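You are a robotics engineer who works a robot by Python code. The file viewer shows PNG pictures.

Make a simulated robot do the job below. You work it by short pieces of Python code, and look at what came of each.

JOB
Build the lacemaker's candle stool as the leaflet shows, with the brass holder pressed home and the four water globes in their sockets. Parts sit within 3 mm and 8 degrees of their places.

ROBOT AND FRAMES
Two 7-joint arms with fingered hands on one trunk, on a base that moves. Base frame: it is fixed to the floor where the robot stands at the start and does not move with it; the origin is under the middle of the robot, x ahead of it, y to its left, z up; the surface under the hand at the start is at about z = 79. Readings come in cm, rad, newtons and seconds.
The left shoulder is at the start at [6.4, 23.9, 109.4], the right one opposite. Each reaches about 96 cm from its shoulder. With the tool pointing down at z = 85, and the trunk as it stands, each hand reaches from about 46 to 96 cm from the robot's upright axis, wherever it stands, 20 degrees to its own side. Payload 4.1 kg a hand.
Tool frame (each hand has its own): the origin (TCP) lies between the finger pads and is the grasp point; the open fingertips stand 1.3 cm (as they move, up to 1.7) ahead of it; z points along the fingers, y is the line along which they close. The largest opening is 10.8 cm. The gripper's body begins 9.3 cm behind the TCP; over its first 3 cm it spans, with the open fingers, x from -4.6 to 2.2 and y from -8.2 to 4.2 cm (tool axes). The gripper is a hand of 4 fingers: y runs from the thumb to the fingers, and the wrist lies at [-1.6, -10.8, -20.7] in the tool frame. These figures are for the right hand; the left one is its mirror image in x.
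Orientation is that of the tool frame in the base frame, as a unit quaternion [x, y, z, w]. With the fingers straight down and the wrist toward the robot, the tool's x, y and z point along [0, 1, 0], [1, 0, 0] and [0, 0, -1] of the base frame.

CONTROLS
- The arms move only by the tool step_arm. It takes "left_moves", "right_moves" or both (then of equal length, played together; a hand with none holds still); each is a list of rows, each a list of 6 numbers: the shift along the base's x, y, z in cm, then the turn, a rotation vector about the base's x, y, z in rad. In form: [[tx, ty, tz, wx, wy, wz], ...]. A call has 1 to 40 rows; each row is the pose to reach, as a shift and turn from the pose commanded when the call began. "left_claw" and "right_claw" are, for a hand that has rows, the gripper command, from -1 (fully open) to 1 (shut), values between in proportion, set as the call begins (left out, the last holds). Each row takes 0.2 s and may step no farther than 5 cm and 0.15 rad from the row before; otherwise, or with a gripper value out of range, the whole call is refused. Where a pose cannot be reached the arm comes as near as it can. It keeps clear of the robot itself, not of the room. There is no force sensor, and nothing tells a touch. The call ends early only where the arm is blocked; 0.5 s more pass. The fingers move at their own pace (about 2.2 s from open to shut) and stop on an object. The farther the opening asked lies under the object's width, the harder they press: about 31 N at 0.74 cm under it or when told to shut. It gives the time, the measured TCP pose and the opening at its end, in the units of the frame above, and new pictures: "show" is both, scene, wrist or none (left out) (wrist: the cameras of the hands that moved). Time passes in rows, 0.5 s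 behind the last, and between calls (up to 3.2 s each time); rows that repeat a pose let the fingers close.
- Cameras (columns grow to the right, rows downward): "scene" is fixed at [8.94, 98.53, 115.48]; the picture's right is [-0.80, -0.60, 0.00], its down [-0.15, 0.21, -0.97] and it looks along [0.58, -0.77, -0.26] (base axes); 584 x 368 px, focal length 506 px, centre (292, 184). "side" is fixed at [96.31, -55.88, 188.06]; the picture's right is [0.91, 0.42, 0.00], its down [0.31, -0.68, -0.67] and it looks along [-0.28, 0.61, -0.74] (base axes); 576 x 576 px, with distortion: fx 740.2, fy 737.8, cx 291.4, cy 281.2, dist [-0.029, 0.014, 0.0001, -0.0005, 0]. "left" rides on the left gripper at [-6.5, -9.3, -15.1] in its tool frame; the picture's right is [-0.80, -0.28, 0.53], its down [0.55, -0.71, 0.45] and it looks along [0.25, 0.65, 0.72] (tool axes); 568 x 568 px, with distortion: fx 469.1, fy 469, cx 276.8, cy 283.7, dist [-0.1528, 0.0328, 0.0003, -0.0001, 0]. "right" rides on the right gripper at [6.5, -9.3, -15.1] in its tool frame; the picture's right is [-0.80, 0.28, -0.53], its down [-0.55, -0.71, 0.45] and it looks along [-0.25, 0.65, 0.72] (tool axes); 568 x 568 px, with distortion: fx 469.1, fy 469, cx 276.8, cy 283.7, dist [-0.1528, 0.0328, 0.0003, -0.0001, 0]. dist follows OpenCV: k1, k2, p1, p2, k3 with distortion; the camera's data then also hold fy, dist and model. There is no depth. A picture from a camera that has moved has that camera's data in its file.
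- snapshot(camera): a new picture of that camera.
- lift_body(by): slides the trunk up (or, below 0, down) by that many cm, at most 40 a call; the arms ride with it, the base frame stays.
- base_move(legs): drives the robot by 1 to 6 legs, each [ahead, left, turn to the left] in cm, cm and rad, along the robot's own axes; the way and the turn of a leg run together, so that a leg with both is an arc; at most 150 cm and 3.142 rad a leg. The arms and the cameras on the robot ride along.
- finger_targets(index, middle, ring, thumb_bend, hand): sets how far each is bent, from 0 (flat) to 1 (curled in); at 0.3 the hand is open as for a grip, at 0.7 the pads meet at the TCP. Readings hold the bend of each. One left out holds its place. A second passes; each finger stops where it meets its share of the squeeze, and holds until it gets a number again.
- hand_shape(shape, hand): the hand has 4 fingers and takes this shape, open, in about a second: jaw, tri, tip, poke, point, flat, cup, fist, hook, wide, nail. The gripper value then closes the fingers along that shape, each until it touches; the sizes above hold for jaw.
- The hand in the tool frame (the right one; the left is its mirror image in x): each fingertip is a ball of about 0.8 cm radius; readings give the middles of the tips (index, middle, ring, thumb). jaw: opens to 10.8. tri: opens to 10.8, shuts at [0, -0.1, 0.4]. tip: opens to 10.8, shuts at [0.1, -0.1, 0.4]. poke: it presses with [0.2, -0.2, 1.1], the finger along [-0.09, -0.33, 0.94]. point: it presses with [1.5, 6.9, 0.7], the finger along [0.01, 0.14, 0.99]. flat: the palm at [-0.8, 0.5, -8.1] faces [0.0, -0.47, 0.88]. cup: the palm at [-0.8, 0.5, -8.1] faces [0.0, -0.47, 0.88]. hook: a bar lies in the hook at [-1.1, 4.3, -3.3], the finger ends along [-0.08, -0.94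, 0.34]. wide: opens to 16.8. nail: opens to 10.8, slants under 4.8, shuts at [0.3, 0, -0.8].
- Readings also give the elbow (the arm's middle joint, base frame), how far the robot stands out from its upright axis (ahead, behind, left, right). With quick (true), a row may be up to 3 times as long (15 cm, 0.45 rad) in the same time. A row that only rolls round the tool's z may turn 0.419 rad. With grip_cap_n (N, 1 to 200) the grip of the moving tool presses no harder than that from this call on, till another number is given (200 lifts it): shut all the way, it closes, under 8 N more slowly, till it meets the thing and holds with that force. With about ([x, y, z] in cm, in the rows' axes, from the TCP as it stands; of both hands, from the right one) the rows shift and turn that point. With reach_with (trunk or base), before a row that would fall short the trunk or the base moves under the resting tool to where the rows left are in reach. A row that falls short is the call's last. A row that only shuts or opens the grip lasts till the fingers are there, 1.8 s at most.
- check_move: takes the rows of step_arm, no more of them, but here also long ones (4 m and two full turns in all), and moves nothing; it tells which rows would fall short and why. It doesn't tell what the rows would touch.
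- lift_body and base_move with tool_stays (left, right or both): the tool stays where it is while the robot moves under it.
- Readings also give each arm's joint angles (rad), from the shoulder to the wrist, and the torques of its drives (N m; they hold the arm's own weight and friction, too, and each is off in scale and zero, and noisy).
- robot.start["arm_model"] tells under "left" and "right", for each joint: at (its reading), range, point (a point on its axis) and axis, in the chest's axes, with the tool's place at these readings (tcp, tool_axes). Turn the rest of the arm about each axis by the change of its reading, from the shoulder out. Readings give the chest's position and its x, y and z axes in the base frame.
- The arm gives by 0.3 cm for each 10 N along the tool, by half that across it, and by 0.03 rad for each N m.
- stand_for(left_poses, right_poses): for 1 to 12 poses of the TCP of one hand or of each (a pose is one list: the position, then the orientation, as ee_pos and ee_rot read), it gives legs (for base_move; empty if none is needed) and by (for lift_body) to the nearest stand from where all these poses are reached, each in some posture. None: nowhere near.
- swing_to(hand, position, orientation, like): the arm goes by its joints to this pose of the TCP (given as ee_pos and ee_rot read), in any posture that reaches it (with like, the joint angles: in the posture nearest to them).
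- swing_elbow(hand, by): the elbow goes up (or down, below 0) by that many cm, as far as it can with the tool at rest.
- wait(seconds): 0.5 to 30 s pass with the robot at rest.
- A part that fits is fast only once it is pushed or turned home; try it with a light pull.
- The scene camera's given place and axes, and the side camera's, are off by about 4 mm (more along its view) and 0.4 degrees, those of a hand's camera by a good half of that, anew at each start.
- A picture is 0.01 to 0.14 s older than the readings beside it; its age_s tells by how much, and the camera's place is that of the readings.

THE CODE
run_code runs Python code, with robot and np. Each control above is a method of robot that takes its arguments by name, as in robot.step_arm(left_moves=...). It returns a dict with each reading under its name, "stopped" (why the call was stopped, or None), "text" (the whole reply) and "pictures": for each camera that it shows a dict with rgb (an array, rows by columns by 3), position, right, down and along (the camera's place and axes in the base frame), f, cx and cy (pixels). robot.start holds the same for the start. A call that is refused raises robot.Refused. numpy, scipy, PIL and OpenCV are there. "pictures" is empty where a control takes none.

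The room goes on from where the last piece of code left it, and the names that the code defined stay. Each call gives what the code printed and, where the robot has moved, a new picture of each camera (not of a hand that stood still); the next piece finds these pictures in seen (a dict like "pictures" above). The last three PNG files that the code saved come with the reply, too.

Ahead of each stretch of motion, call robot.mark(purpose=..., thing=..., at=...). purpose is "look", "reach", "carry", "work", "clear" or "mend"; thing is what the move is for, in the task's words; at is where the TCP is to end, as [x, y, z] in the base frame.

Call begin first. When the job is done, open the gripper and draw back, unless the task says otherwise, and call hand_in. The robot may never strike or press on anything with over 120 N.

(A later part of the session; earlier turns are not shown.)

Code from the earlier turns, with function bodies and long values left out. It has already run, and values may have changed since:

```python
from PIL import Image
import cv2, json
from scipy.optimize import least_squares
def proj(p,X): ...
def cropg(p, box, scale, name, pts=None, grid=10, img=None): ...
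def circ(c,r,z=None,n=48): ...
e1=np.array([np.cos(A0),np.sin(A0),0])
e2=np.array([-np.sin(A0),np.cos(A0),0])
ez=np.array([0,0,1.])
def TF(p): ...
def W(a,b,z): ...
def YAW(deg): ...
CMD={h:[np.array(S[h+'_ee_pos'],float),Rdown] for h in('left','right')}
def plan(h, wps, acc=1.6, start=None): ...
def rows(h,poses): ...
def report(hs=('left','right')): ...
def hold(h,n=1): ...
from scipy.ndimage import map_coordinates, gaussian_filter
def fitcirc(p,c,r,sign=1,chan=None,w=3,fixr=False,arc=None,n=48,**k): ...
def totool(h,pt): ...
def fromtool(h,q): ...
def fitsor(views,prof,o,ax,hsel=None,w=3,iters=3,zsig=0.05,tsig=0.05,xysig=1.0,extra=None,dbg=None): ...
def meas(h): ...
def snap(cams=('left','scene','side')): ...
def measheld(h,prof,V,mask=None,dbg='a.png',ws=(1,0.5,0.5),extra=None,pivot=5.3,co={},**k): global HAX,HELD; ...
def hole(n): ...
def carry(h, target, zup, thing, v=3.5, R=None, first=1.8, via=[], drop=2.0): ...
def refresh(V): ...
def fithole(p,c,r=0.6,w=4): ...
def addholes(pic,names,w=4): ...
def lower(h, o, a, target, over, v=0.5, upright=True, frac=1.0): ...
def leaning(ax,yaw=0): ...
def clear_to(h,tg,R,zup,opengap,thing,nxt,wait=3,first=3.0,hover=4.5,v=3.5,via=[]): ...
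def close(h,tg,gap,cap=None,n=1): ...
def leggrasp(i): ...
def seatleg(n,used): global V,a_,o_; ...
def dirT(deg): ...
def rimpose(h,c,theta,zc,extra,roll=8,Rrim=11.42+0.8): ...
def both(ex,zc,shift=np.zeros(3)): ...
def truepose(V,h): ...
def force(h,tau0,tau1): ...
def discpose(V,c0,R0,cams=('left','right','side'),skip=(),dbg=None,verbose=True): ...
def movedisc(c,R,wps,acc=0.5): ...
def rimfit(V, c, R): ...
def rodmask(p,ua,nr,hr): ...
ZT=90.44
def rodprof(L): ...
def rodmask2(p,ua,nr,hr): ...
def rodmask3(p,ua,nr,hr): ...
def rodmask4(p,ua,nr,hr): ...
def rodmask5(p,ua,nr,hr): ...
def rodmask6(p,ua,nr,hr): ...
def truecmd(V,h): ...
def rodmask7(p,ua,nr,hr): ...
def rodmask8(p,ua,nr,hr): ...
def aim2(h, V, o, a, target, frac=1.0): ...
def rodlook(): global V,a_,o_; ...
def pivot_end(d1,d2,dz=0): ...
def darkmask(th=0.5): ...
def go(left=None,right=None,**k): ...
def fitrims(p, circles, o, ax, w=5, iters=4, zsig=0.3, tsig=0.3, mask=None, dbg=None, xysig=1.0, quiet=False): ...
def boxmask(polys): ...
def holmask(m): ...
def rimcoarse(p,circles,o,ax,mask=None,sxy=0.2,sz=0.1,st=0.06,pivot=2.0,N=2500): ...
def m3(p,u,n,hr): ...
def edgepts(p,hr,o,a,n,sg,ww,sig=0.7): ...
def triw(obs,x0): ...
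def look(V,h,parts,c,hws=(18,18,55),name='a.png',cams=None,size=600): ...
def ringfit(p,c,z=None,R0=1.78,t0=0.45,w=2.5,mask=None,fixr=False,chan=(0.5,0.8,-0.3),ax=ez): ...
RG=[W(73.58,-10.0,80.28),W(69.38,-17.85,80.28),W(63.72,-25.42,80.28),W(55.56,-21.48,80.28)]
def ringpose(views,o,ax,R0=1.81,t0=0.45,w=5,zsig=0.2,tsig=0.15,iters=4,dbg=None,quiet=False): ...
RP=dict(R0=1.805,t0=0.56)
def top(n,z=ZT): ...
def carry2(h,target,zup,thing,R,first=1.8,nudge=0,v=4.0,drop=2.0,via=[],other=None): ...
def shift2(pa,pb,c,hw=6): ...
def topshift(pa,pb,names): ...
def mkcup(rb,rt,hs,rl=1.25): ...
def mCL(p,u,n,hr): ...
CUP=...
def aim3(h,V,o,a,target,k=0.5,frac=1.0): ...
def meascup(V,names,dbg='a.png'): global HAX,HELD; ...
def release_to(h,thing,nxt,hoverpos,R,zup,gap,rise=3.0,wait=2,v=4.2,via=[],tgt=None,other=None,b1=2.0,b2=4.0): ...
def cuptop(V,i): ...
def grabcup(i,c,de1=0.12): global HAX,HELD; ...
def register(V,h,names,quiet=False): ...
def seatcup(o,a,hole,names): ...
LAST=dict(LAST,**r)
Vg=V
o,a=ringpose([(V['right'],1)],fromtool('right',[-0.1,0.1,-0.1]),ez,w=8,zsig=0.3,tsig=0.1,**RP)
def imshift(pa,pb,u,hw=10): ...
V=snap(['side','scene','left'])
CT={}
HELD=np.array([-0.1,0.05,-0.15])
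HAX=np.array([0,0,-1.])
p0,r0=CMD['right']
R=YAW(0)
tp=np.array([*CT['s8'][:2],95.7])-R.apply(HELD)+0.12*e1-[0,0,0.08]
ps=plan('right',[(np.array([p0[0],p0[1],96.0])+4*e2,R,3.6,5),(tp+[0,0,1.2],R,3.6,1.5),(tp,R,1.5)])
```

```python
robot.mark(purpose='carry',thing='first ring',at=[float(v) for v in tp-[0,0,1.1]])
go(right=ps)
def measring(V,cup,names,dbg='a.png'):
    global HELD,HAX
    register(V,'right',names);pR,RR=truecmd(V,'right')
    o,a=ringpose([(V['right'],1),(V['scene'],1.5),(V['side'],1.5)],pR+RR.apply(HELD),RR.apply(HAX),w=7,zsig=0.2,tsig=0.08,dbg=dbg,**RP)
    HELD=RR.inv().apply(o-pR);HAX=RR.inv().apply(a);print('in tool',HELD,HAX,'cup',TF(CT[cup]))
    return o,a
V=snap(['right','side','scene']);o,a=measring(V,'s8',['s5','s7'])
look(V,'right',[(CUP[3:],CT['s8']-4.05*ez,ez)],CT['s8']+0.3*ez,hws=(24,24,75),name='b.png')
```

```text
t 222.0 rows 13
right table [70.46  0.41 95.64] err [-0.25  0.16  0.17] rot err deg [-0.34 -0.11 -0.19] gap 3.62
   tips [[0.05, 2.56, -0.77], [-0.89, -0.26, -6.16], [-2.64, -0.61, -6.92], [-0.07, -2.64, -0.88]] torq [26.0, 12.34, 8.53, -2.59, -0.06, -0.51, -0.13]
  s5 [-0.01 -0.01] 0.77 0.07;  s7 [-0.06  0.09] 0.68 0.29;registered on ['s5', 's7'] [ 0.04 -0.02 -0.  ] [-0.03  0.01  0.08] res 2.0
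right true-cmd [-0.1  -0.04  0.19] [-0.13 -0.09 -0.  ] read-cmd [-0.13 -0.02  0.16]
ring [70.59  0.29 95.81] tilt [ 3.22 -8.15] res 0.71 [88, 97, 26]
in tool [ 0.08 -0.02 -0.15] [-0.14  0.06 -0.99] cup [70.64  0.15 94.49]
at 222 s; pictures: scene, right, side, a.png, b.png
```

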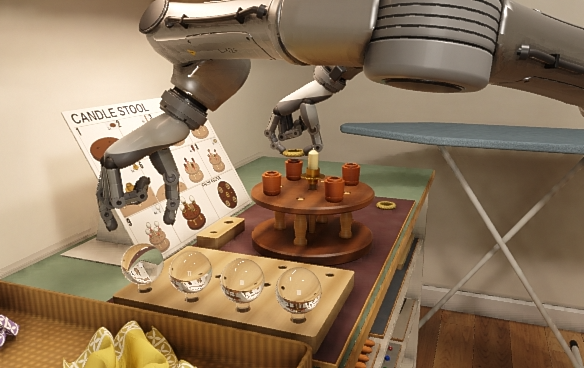

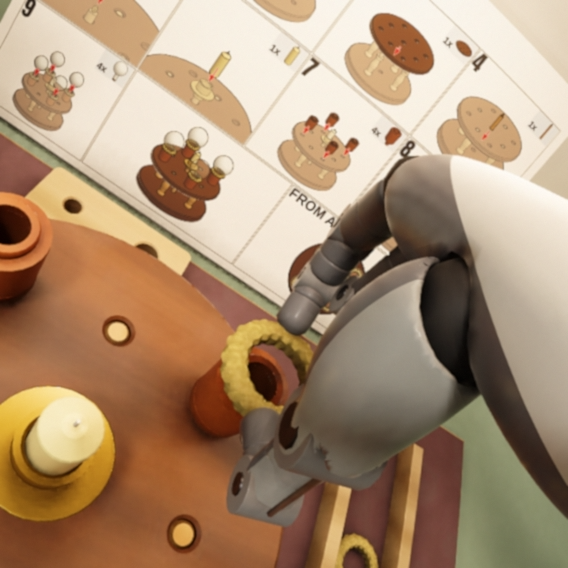

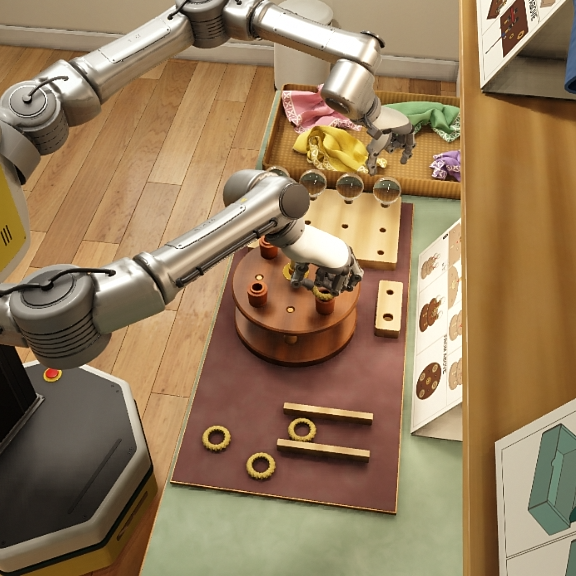

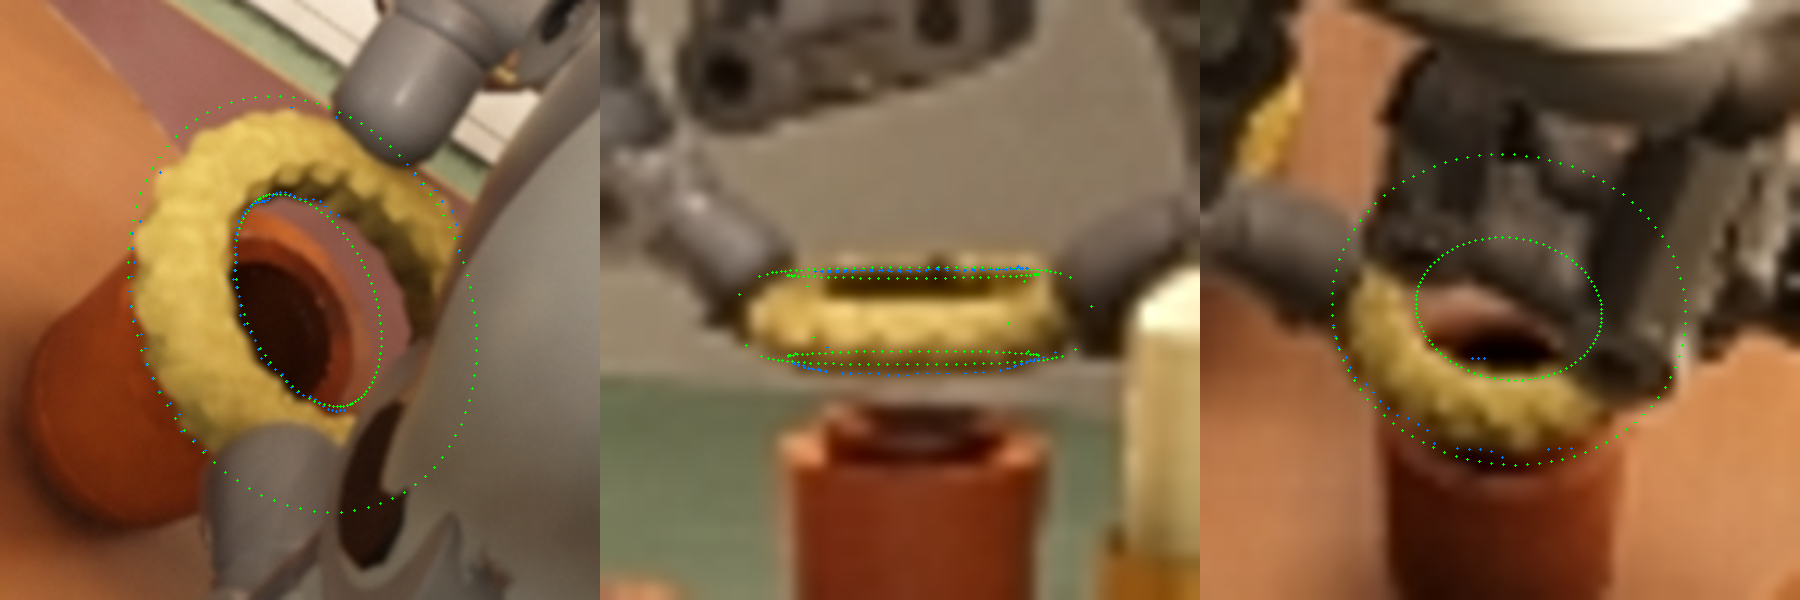

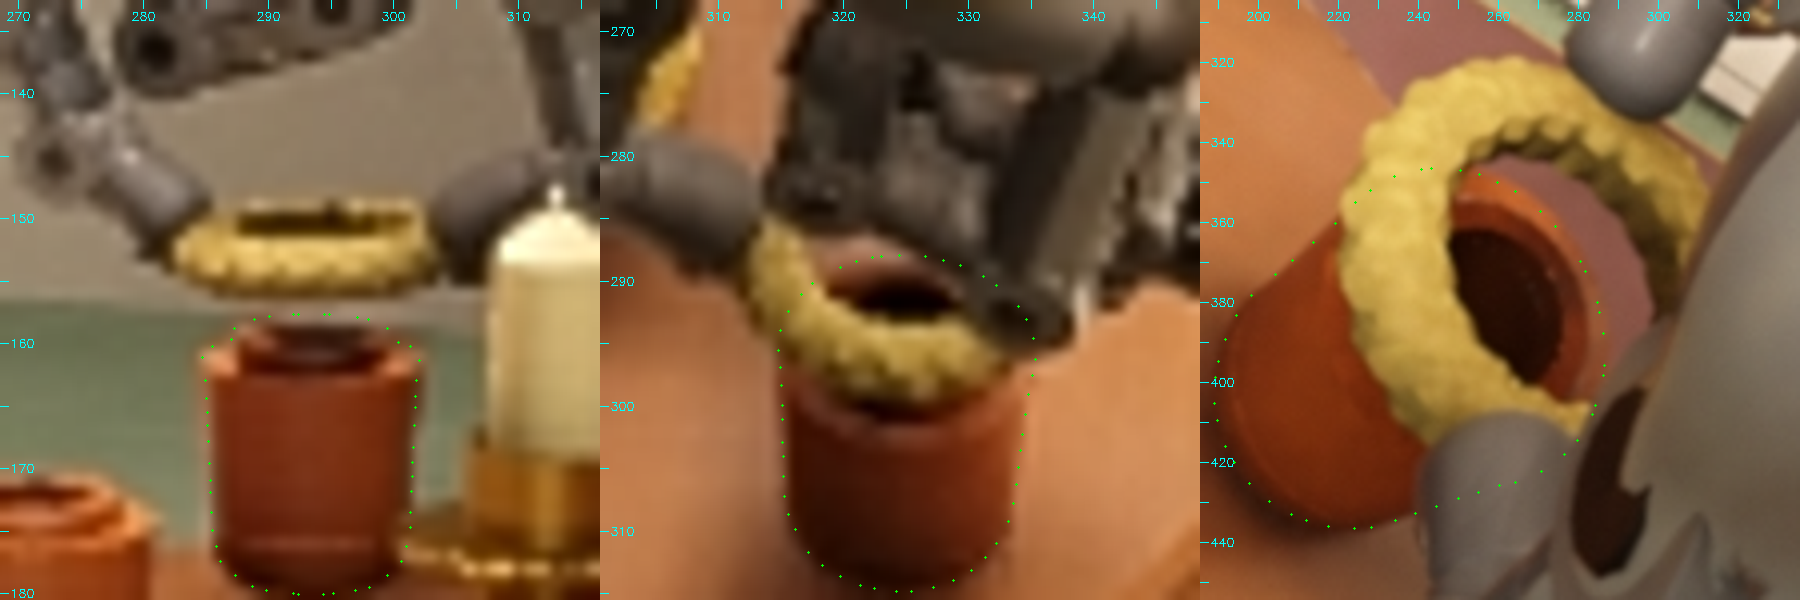

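```python
HR=np.array([0,-0.05,-0.33]);tauR=np.array(LAST['right_joint torques'])
go(right=plan('right',[(CMD['right'][0]+[0,0,-1.5]+0.04*e1-0.03*e2,None,0.5)]))
V=snap(['right','side','scene']);register(V,'right',['s5']);pR,RR=truecmd(V,'right');print(TF(pR+RR.apply(HR)),force('right',tauR,LAST['right_joint torques']))
look(V,'right',[],CT['s8']+0.3*ez,hws=(20,20,75),name='b.png')
```

```text
t 223.1 rows 4
right table [70.49  0.12 94.14] err [-0.26 -0.1   0.17] rot err deg [-0.28 -0.21 -0.03] gap 3.54
   tips [[0.05, 2.56, -0.77], [-0.92, -0.3, -6.15], [-2.72, -0.51, -6.86], [-0.1, -2.73, -0.86]] torq [23.23, 11.04, 6.99, -1.63, -0.03, -0.24, -0.08]
  s5 [-0.21  0.08] 0.67 0.11;registered on ['s5'] [ 0.13 -0.09  0.04] [-0.04 -0.06 -0.01] res 0.4
right true-cmd [-0.11 -0.04  0.33] [-0.06 -0.19 -0.1 ] read-cmd [-0.25  0.03  0.23]
[70.59  0.18 94.63] [-1.06  0.02 -4.5 ]
at 223 s; pictures: scene, right, side, b.png
```

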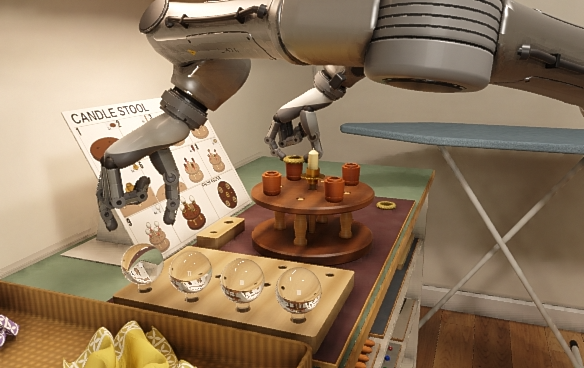

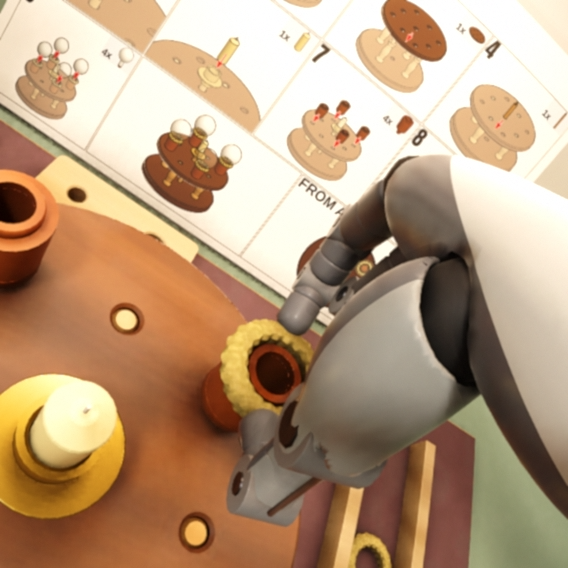

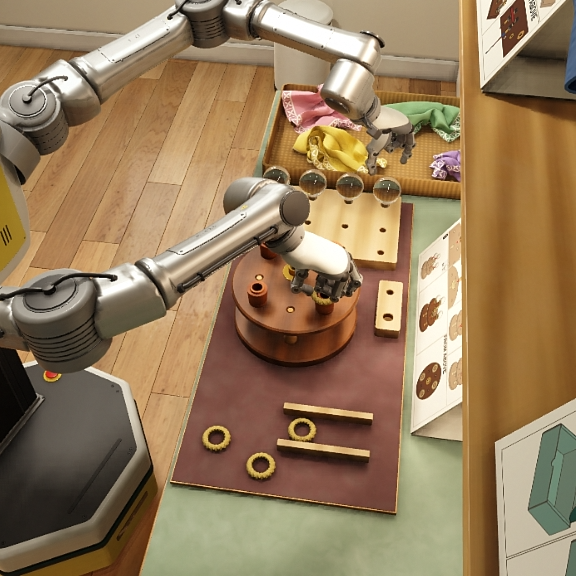

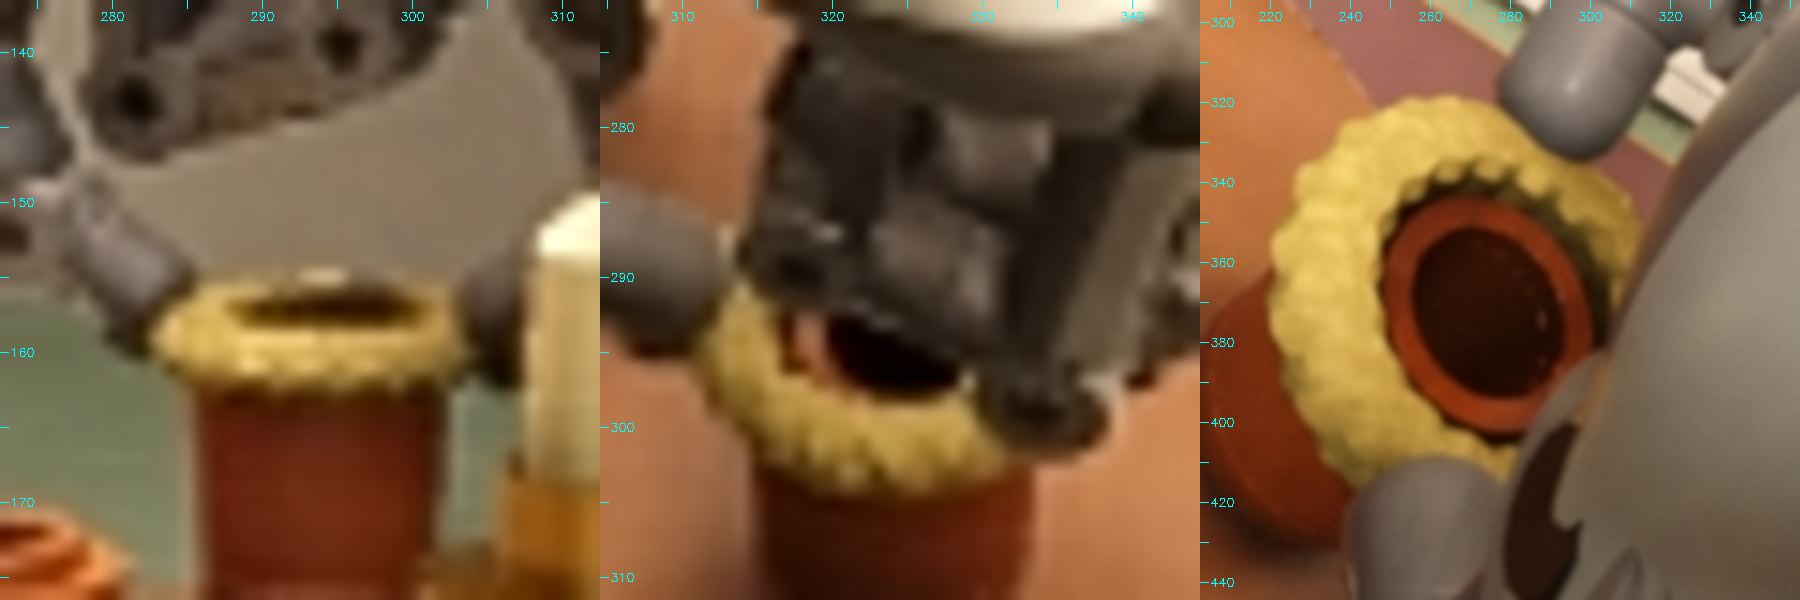

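```python
def ring_release_to(thing,nxt,c,R,zup,rise=2.2,via=[]):
    p0,r0=CMD['right']
    robot.mark(purpose='clear',thing=thing,at=[float(x) for x in p0+[0,0,rise]])
    go(right=hold('right',3)+plan('right',[(p0+[0,0,rise],r0,1.2)]),rgap=6.0,quiet=True)
    tg=np.array([c[0],c[1],82.3])-R.apply([-0.1,-0.08,0])+0.15*e1
    robot.mark(purpose='reach',thing=nxt,at=[float(tg[0]),float(tg[1]),79.9])
    p1=CMD['right'][0]
    go(right=plan('right',[(np.array([p1[0],p1[1],max(zup,p1[2]+0.4)]),r0,4.0,2)]+via+[(np.array([tg[0],tg[1],max(zup-2,p1[2])]),R,4.2,5),(tg,R,3.5)]),rgap=4.8,quiet=True)
RG[1]=W(69.36,-17.85,80.28)
ps=plan('right',[(CMD['right'][0]+[0,0,3],None,4,2),(RG[1]+[0,0,12],YAW(8),4,2),(RG[1]+[0,0,-0.5],None,4),(RG[1]+[0,0,20],None,4),(CT['s0']+[0,0,6],YAW(12),4),(CT['s0'],None,4)])
print(len(ps),robot.check_move(right_moves=rows('right',ps))['text'][:300])
ring_release_to('first ring','second ring',RG[1],YAW(8),97.0)
V=snap(['right','side','scene']);report(['right'])
o,a=ringpose([(V['right'],1)],RG[1]+[0,0,0.08],ez,w=8,zsig=0.02,tsig=0.02,**RP);print(totool('right',o))
look(V,'right',[],CT['s8']+0.3*ez,hws=(20,20),name='b.png',cams=('scene','side'))
```

```text
26 every row is in reach
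right fingertips at the last pose, as now bent (base frame): [[55.2, 29.2, 95.4], [53.3, 27.0, 100.8], [53.9, 25.3, 101.5], [50.8, 26.6, 95.5]]
right table [ 69.54 -17.73  82.49] err [-0.03  0.01  0.19] rot err deg [-0.02  0.14  0.  ] gap 4.83
   tips [[0.03, 3.18, -0.83], [-1.01, -0.37, -5.11], [-2.67, -0.77, -5.91], [-0.14, -3.22, -0.89]] torq [27.75, 10.0, 9.44, -0.25, 0.13, -0.43, 0.15]
ring [ 69.4  -17.95  80.36] tilt [ 0.81 -0.76] res 0.41 [100]
[-0.19 -0.17  2.13]
at 228 s; pictures: scene, right, side, b.png
```

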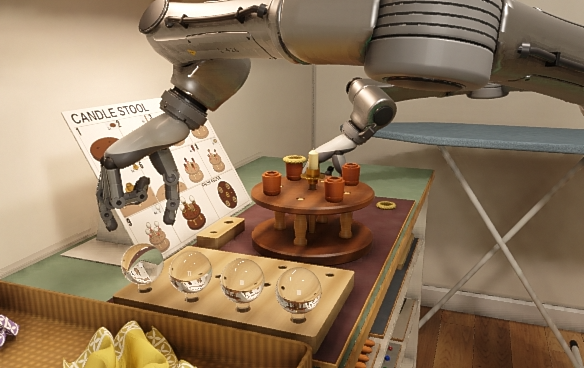

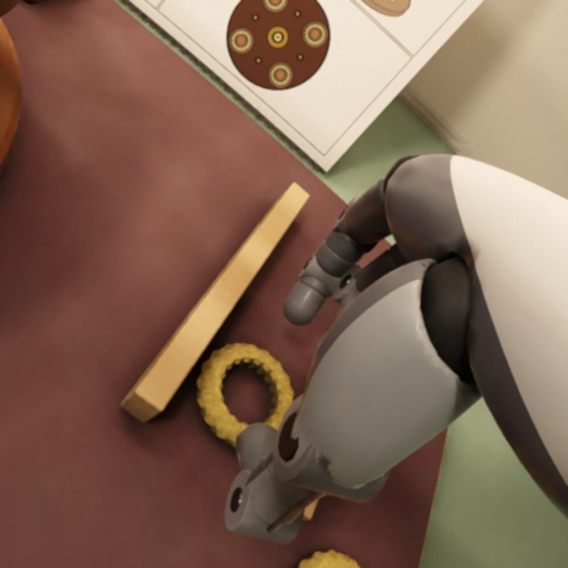

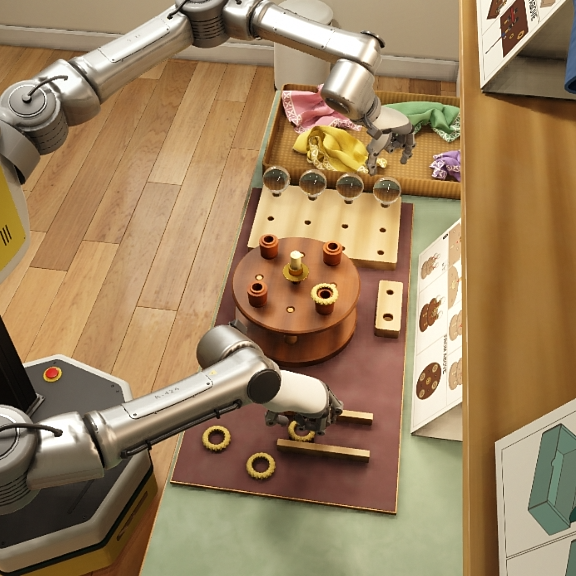

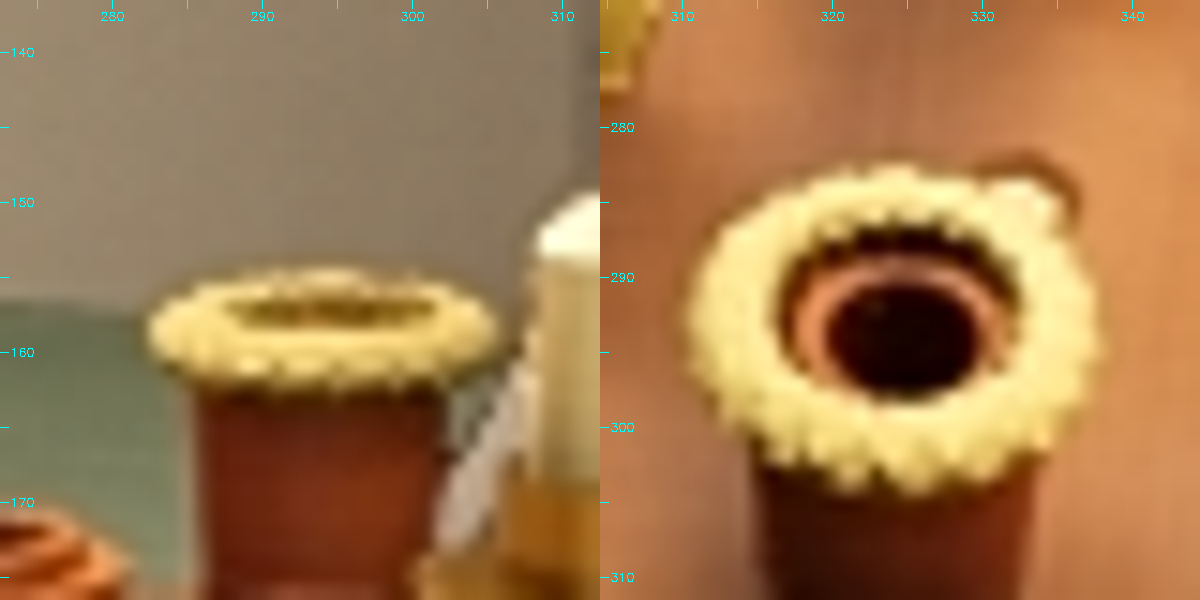

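```python
def ringdown(i,o):
    tau=np.array(LAST['right_joint torques']);t=totool('right',o);tips=np.array(LAST['right_fingertips']);m=(tips[0]+tips[3])/2
    d=CMD['right'][1].apply([t[0]-m[0],t[1]-m[1],0]);d[2]=0
    tg=CMD['right'][0]+d;tg[2]=79.7
    go(right=plan('right',[(np.array([tg[0],tg[1],81.2]),None,0.7,0.2),(tg,None,0.6)]))
    V=snap(['right','side']);print(force('right',tau,LAST['right_joint torques']),TF(meas('right')[0]))
    o,a=ringpose([(V['right'],1)],RG[i]+[0,0,0.08],ez,w=8,zsig=0.3,tsig=0.05,**RP);print(totool('right',o))
    u=proj(V['side'],RG[i])[0].astype(int)
    Image.fromarray(np.hstack([cropg(V['right'],(160,270,380,490),4,None),cropg(V['side'],(u[0]-40,u[1]-45,u[0]+40,u[1]+35),11,None)])).save('a.png')
    return V,o
V,o=ringdown(1,o)
```

```text
t 229.7 rows 5
right table [ 69.32 -17.75  80.01] err [-0.13  0.15  0.31] rot err deg [ 0.16 -0.01  0.05] gap 4.81
   tips [[0.03, 3.18, -0.83], [-1.01, -0.37, -5.11], [-2.67, -0.77, -5.91], [-0.14, -3.22, -0.89]] torq [24.26, 7.6, 7.77, -0.58, 0.23, -0.44, 0.15]
[ 3.52  2.6  -7.35] [ 69.42 -17.9   79.94]
ring [ 69.48 -18.01  80.14] tilt [-0.01 -2.1 ] res 0.37 [74]
[-0.12  0.05 -0.2 ]
at 230 s; pictures: scene, right, side, a.png
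```

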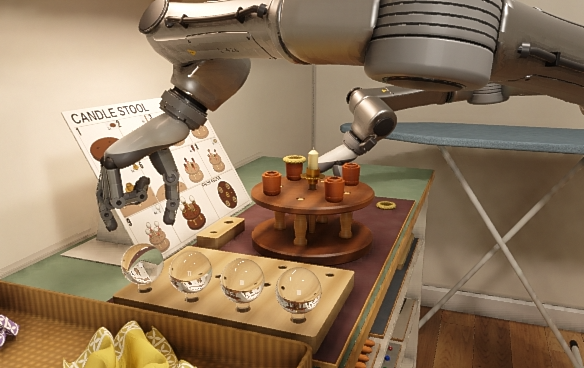

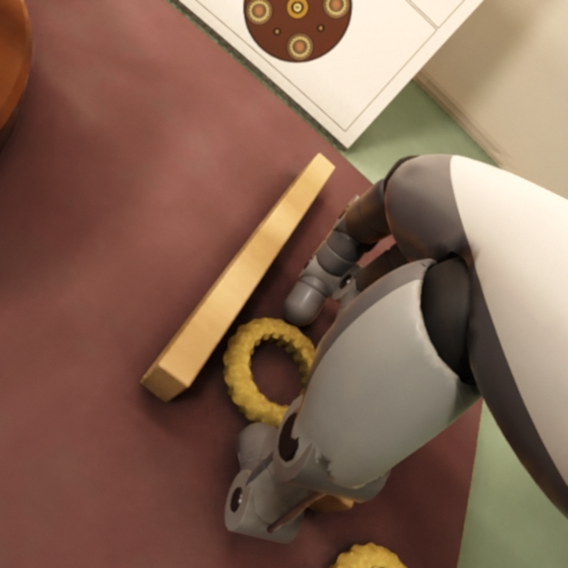

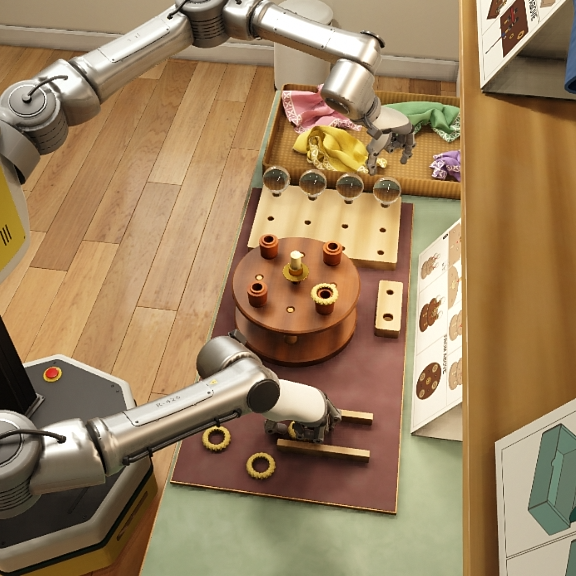

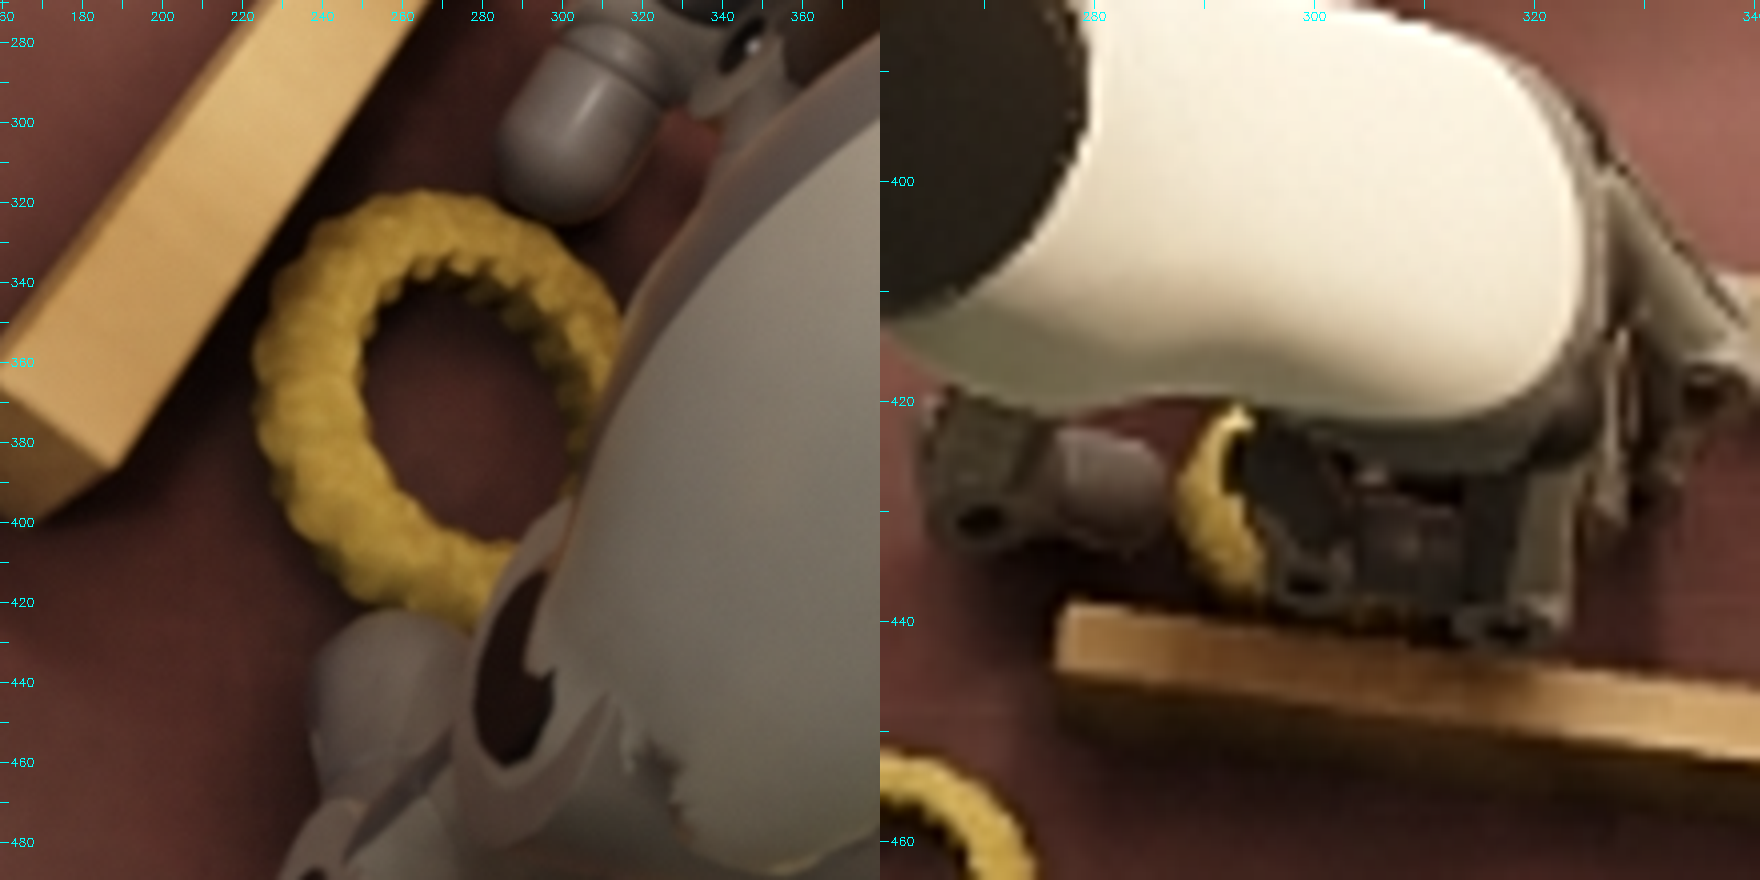

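```python
def ringgrip(i,thing,cup,lift=1.5):
    go(right=hold('right',1),rgap=0,cap=5,quiet=True);g0=LAST['right_finger_gap'];print('gap',g0)
    if g0>4.15:
        go(right=hold('right',1),quiet=True);print('gap',LAST['right_finger_gap'])
    Vg=snap(['right'])
    robot.mark(purpose='carry',thing=thing,at=[float(v) for v in top(cup,94.2)])
    go(right=plan('right',[(CMD['right'][0]+[0,0,lift],None,0.7)]))
    V=snap(['right'])
    o,a=ringpose([(V['right'],1)],fromtool('right',[-0.1,0.1,-0.1]),ez,w=8,zsig=0.3,tsig=0.1,**RP);print(totool('right',o))
    Image.fromarray(np.hstack([cropg(Vg['right'],(200,290,340,430),6.3,None),cropg(V['right'],(200,290,340,430),6.3,None)])).save('a.png')
    return V,o,a
V,o,a=ringgrip(1,'second ring','s0')
```

```text
gap 4.1
t 231.6 rows 3
right table [ 69.21 -17.95  81.28] err [-0.24 -0.06  0.08] rot err deg [-0.07  0.09 -0.11] gap 3.81
   tips [[0.17, 2.62, -0.79], [-1.05, -0.34, -6.32], [-2.7, -0.58, -6.95], [-0.15, -2.71, -0.89]] torq [28.13, 9.54, 9.3, -0.4, 0.23, -0.63, -0.06]
ring [ 69.19 -18.07  81.6 ] tilt [ 2.62 -3.52] res 0.47 [91]
[-0.04 -0.07 -0.22]
at 232 s; pictures: scene, right, side, a.png
```

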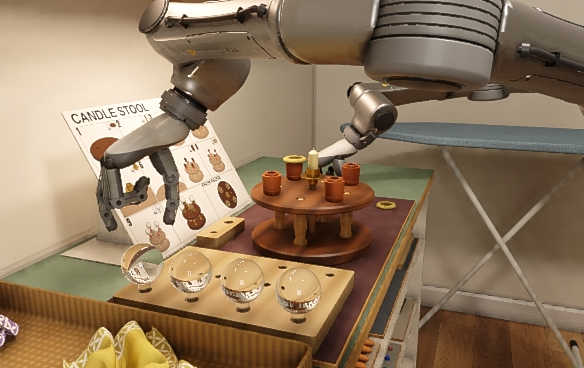

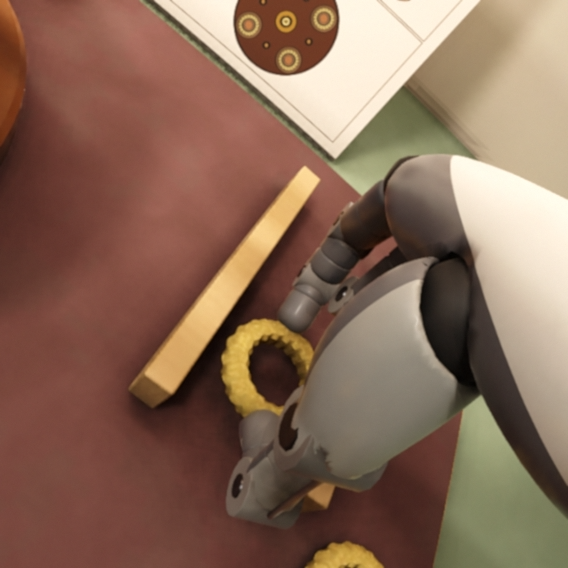

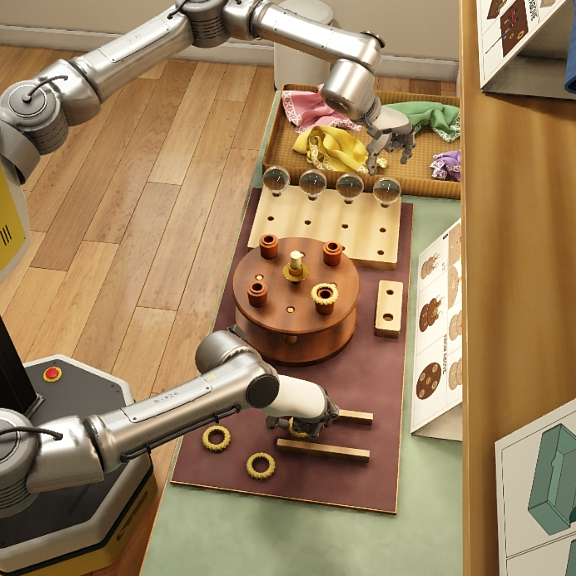

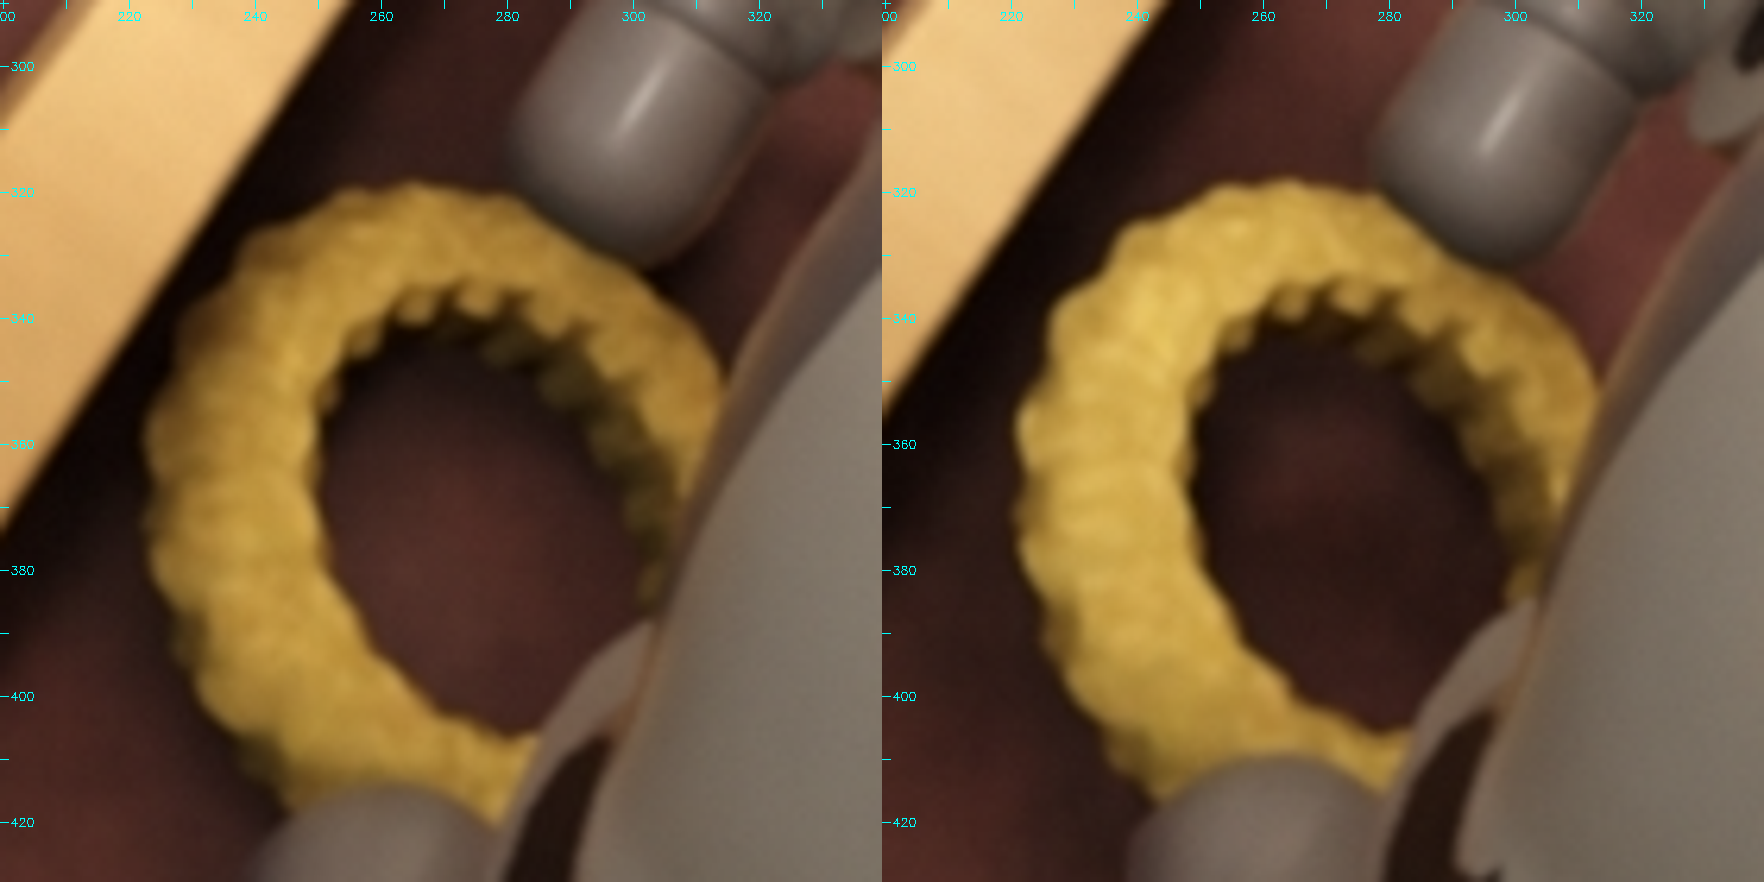

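```python
def ringcarry(cup,R,zup,via=[],lean=None):
    p0,r0=CMD['right']
    tp=np.array([*CT[cup][:2],95.6])-R.apply(HR)+0.13*e1-[0,0,0.12]
    d=(tp-p0)*[1,1,0];d/=np.linalg.norm(d)
    ps=plan('right',[(p0+[0,0,2.5],r0,2.5,1),(np.array([p0[0],p0[1],zup])+3*d,r0,3.8,4.5)]+via+[(np.array([tp[0],tp[1],max(zup,tp[2]+1.2)]),R,3.8,2.2),(tp,R,1.8)])
    go(right=ps)
def ringcheck(cup,names):
    V=snap(['right','side','scene']);register(V,'right',names);pR,RR=truecmd(V,'right');o=pR+RR.apply(HR);print('ring',TF(o),'cup',TF(CT[cup]))
    pts=lambda p: np.vstack([proj(p,circ(o,r,n=40)) for r in (2.27,1.33)])
    ims=[]
    for cam,hw in(('scene',22),('side',22),('right',70)):
        u=proj(V[cam],(o+CT[cup])/2)[0].astype(int)
        ims.append(cv2.resize(cropg(V[cam],(u[0]-hw,u[1]-hw,u[0]+hw,u[1]+hw),300/hw,None,np.vstack([pts(V[cam]),proj(V[cam],circ(CT[cup],0.87,n=24)),proj(V[cam],circ(CT[cup]-[0,0,0.42],1.74,n=24))]),grid=5 if hw<30 else 10),(600,600)))
    Image.fromarray(np.hstack(ims)).save('b.png')
    return V,o
ringcarry('s0',YAW(12),100.0)
V,o=ringcheck('s0',['s1','s3'])
```

```text
t 235.3 rows 16
right table [58.95 11.71 95.1 ] err [-0.23 -0.06 -0.05] rot err deg [0.17 0.16 0.21] gap 3.76
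   tips [[0.17, 2.62, -0.79], [-1.05, -0.34, -6.32], [-2.71, -0.45, -7.07], [-0.15, -2.71, -0.89]] torq [23.01, 13.5, 8.93, -3.09, -0.13, -0.5, 0.16]
  s1 [0.04 0.06] 0.68 0.41;  s3 [-0.07  0.12] 0.75 0.18;registered on ['s3'] [ 0.09  0.01 -0.01] [ 0.01 -0.04  0.02] res 0.4
right true-cmd [-0.17 -0.15  0.11] [-0.03  0.24  0.14] read-cmd [-0.2  -0.07  0.05]
ring [58.96 11.61 95.59] cup [59.   11.75 94.49]
at 235 s; pictures: scene, right, side, b.png
```

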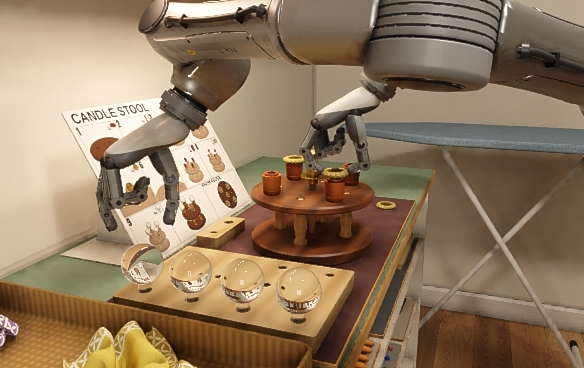

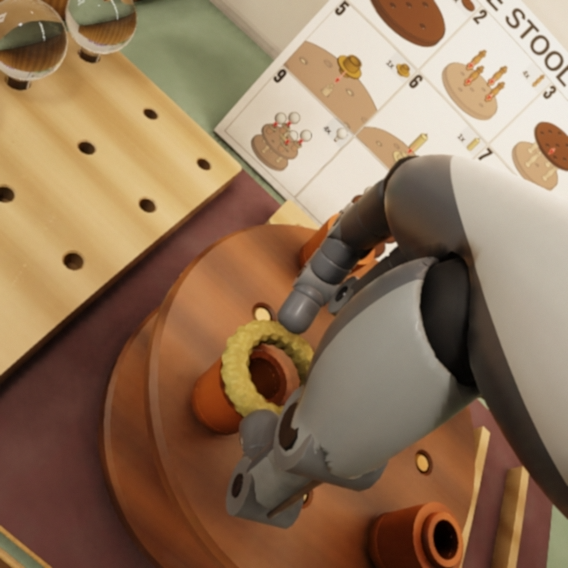

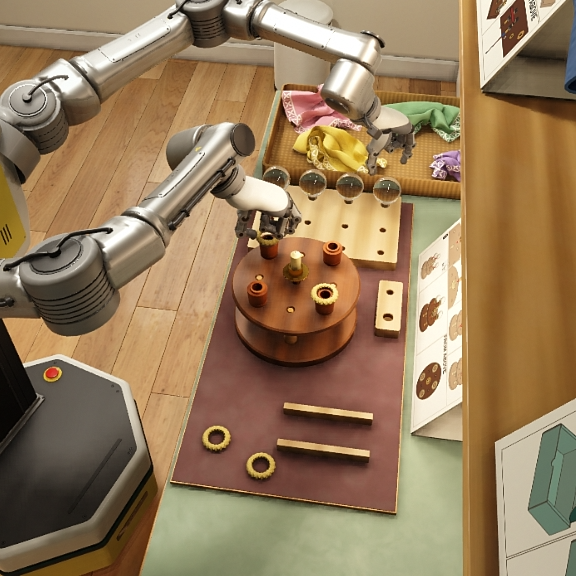

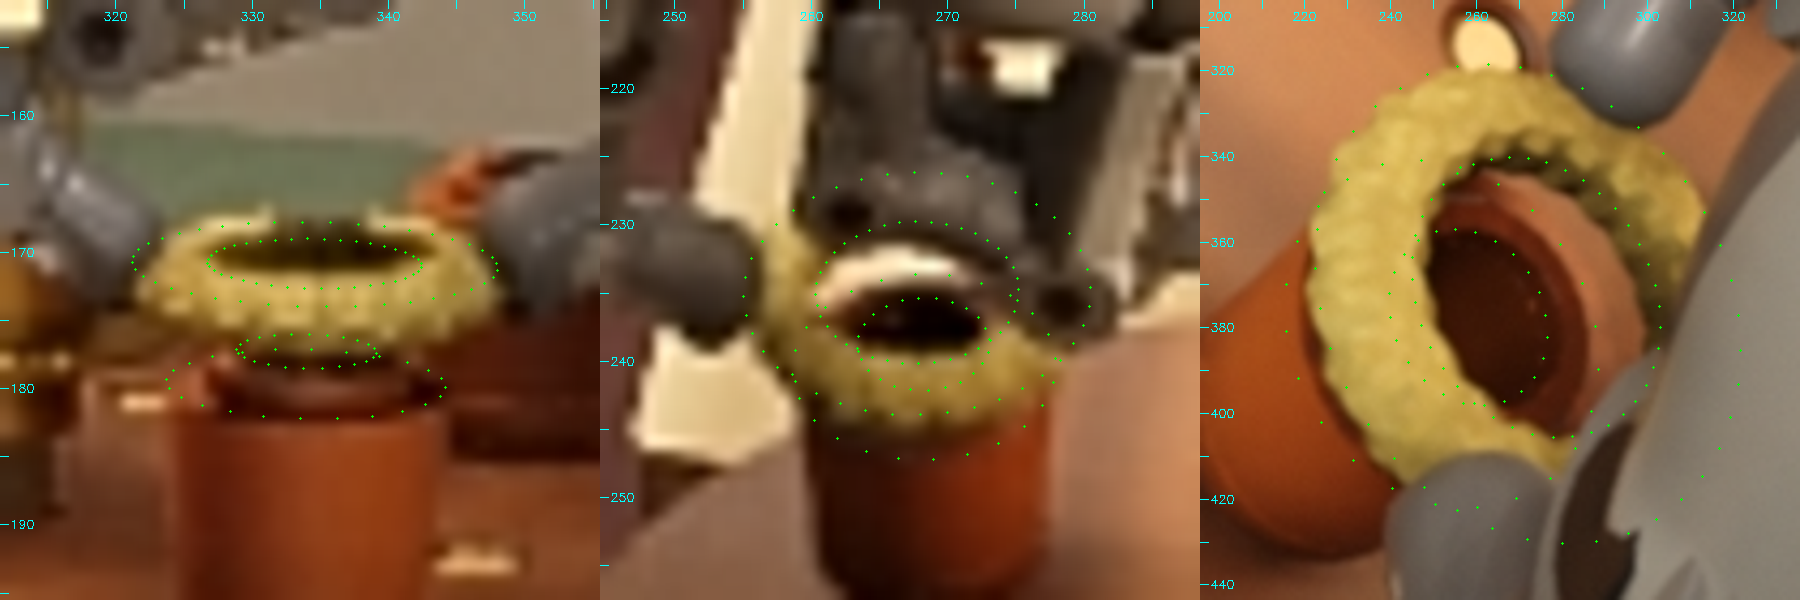

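```python
def ringseat(cup,o,names,k=0.8,extra=0):
    tau=np.array(LAST['right_joint torques']);d=(CT[cup]-o)*[1,1,0]*k+extra
    go(right=plan('right',[(CMD['right'][0]+d-[0,0,0.3],None,0.4,0.1),(CMD['right'][0]+d-[0,0,o[2]-94.48],None,0.5)]))
    V=snap(['right','side','scene']);register(V,'right',names);pR,RR=truecmd(V,'right');o=pR+RR.apply(HR);F=force('right',tau,LAST['right_joint torques']);print(TF(o),F)
    look(V,'right',[],CT[cup]+0.3*ez,hws=(20,20,75),name='b.png')
    return V,o,F
V,o,F=ringseat('s0',o,['s3'],k=0.7,extra=0.03*e1)
```

```text
t 236.2 rows 3
right table [59.   11.87 94.22] err [-0.23  0.01  0.18] rot err deg [0.08 0.08 0.21] gap 3.78
   tips [[0.17, 2.62, -0.79], [-1.05, -0.34, -6.32], [-2.71, -0.45, -7.07], [-0.15, -2.71, -0.89]] torq [20.53, 12.72, 7.44, -1.76, -0.01, -0.2, -0.04]
  s3 [-0.   -0.03] 0.65 0.15;registered on ['s3'] [-0.02 -0.01  0.01] [-0.01  0.01 -0.  ] res 0.1
right true-cmd [-0.12 -0.08  0.23] [0.11 0.15 0.12] read-cmd [-0.13 -0.11  0.24]
[59.06 11.77 94.61] [-2.1  -1.53 -3.92]
at 236 s; pictures: scene, right, side, b.png
```

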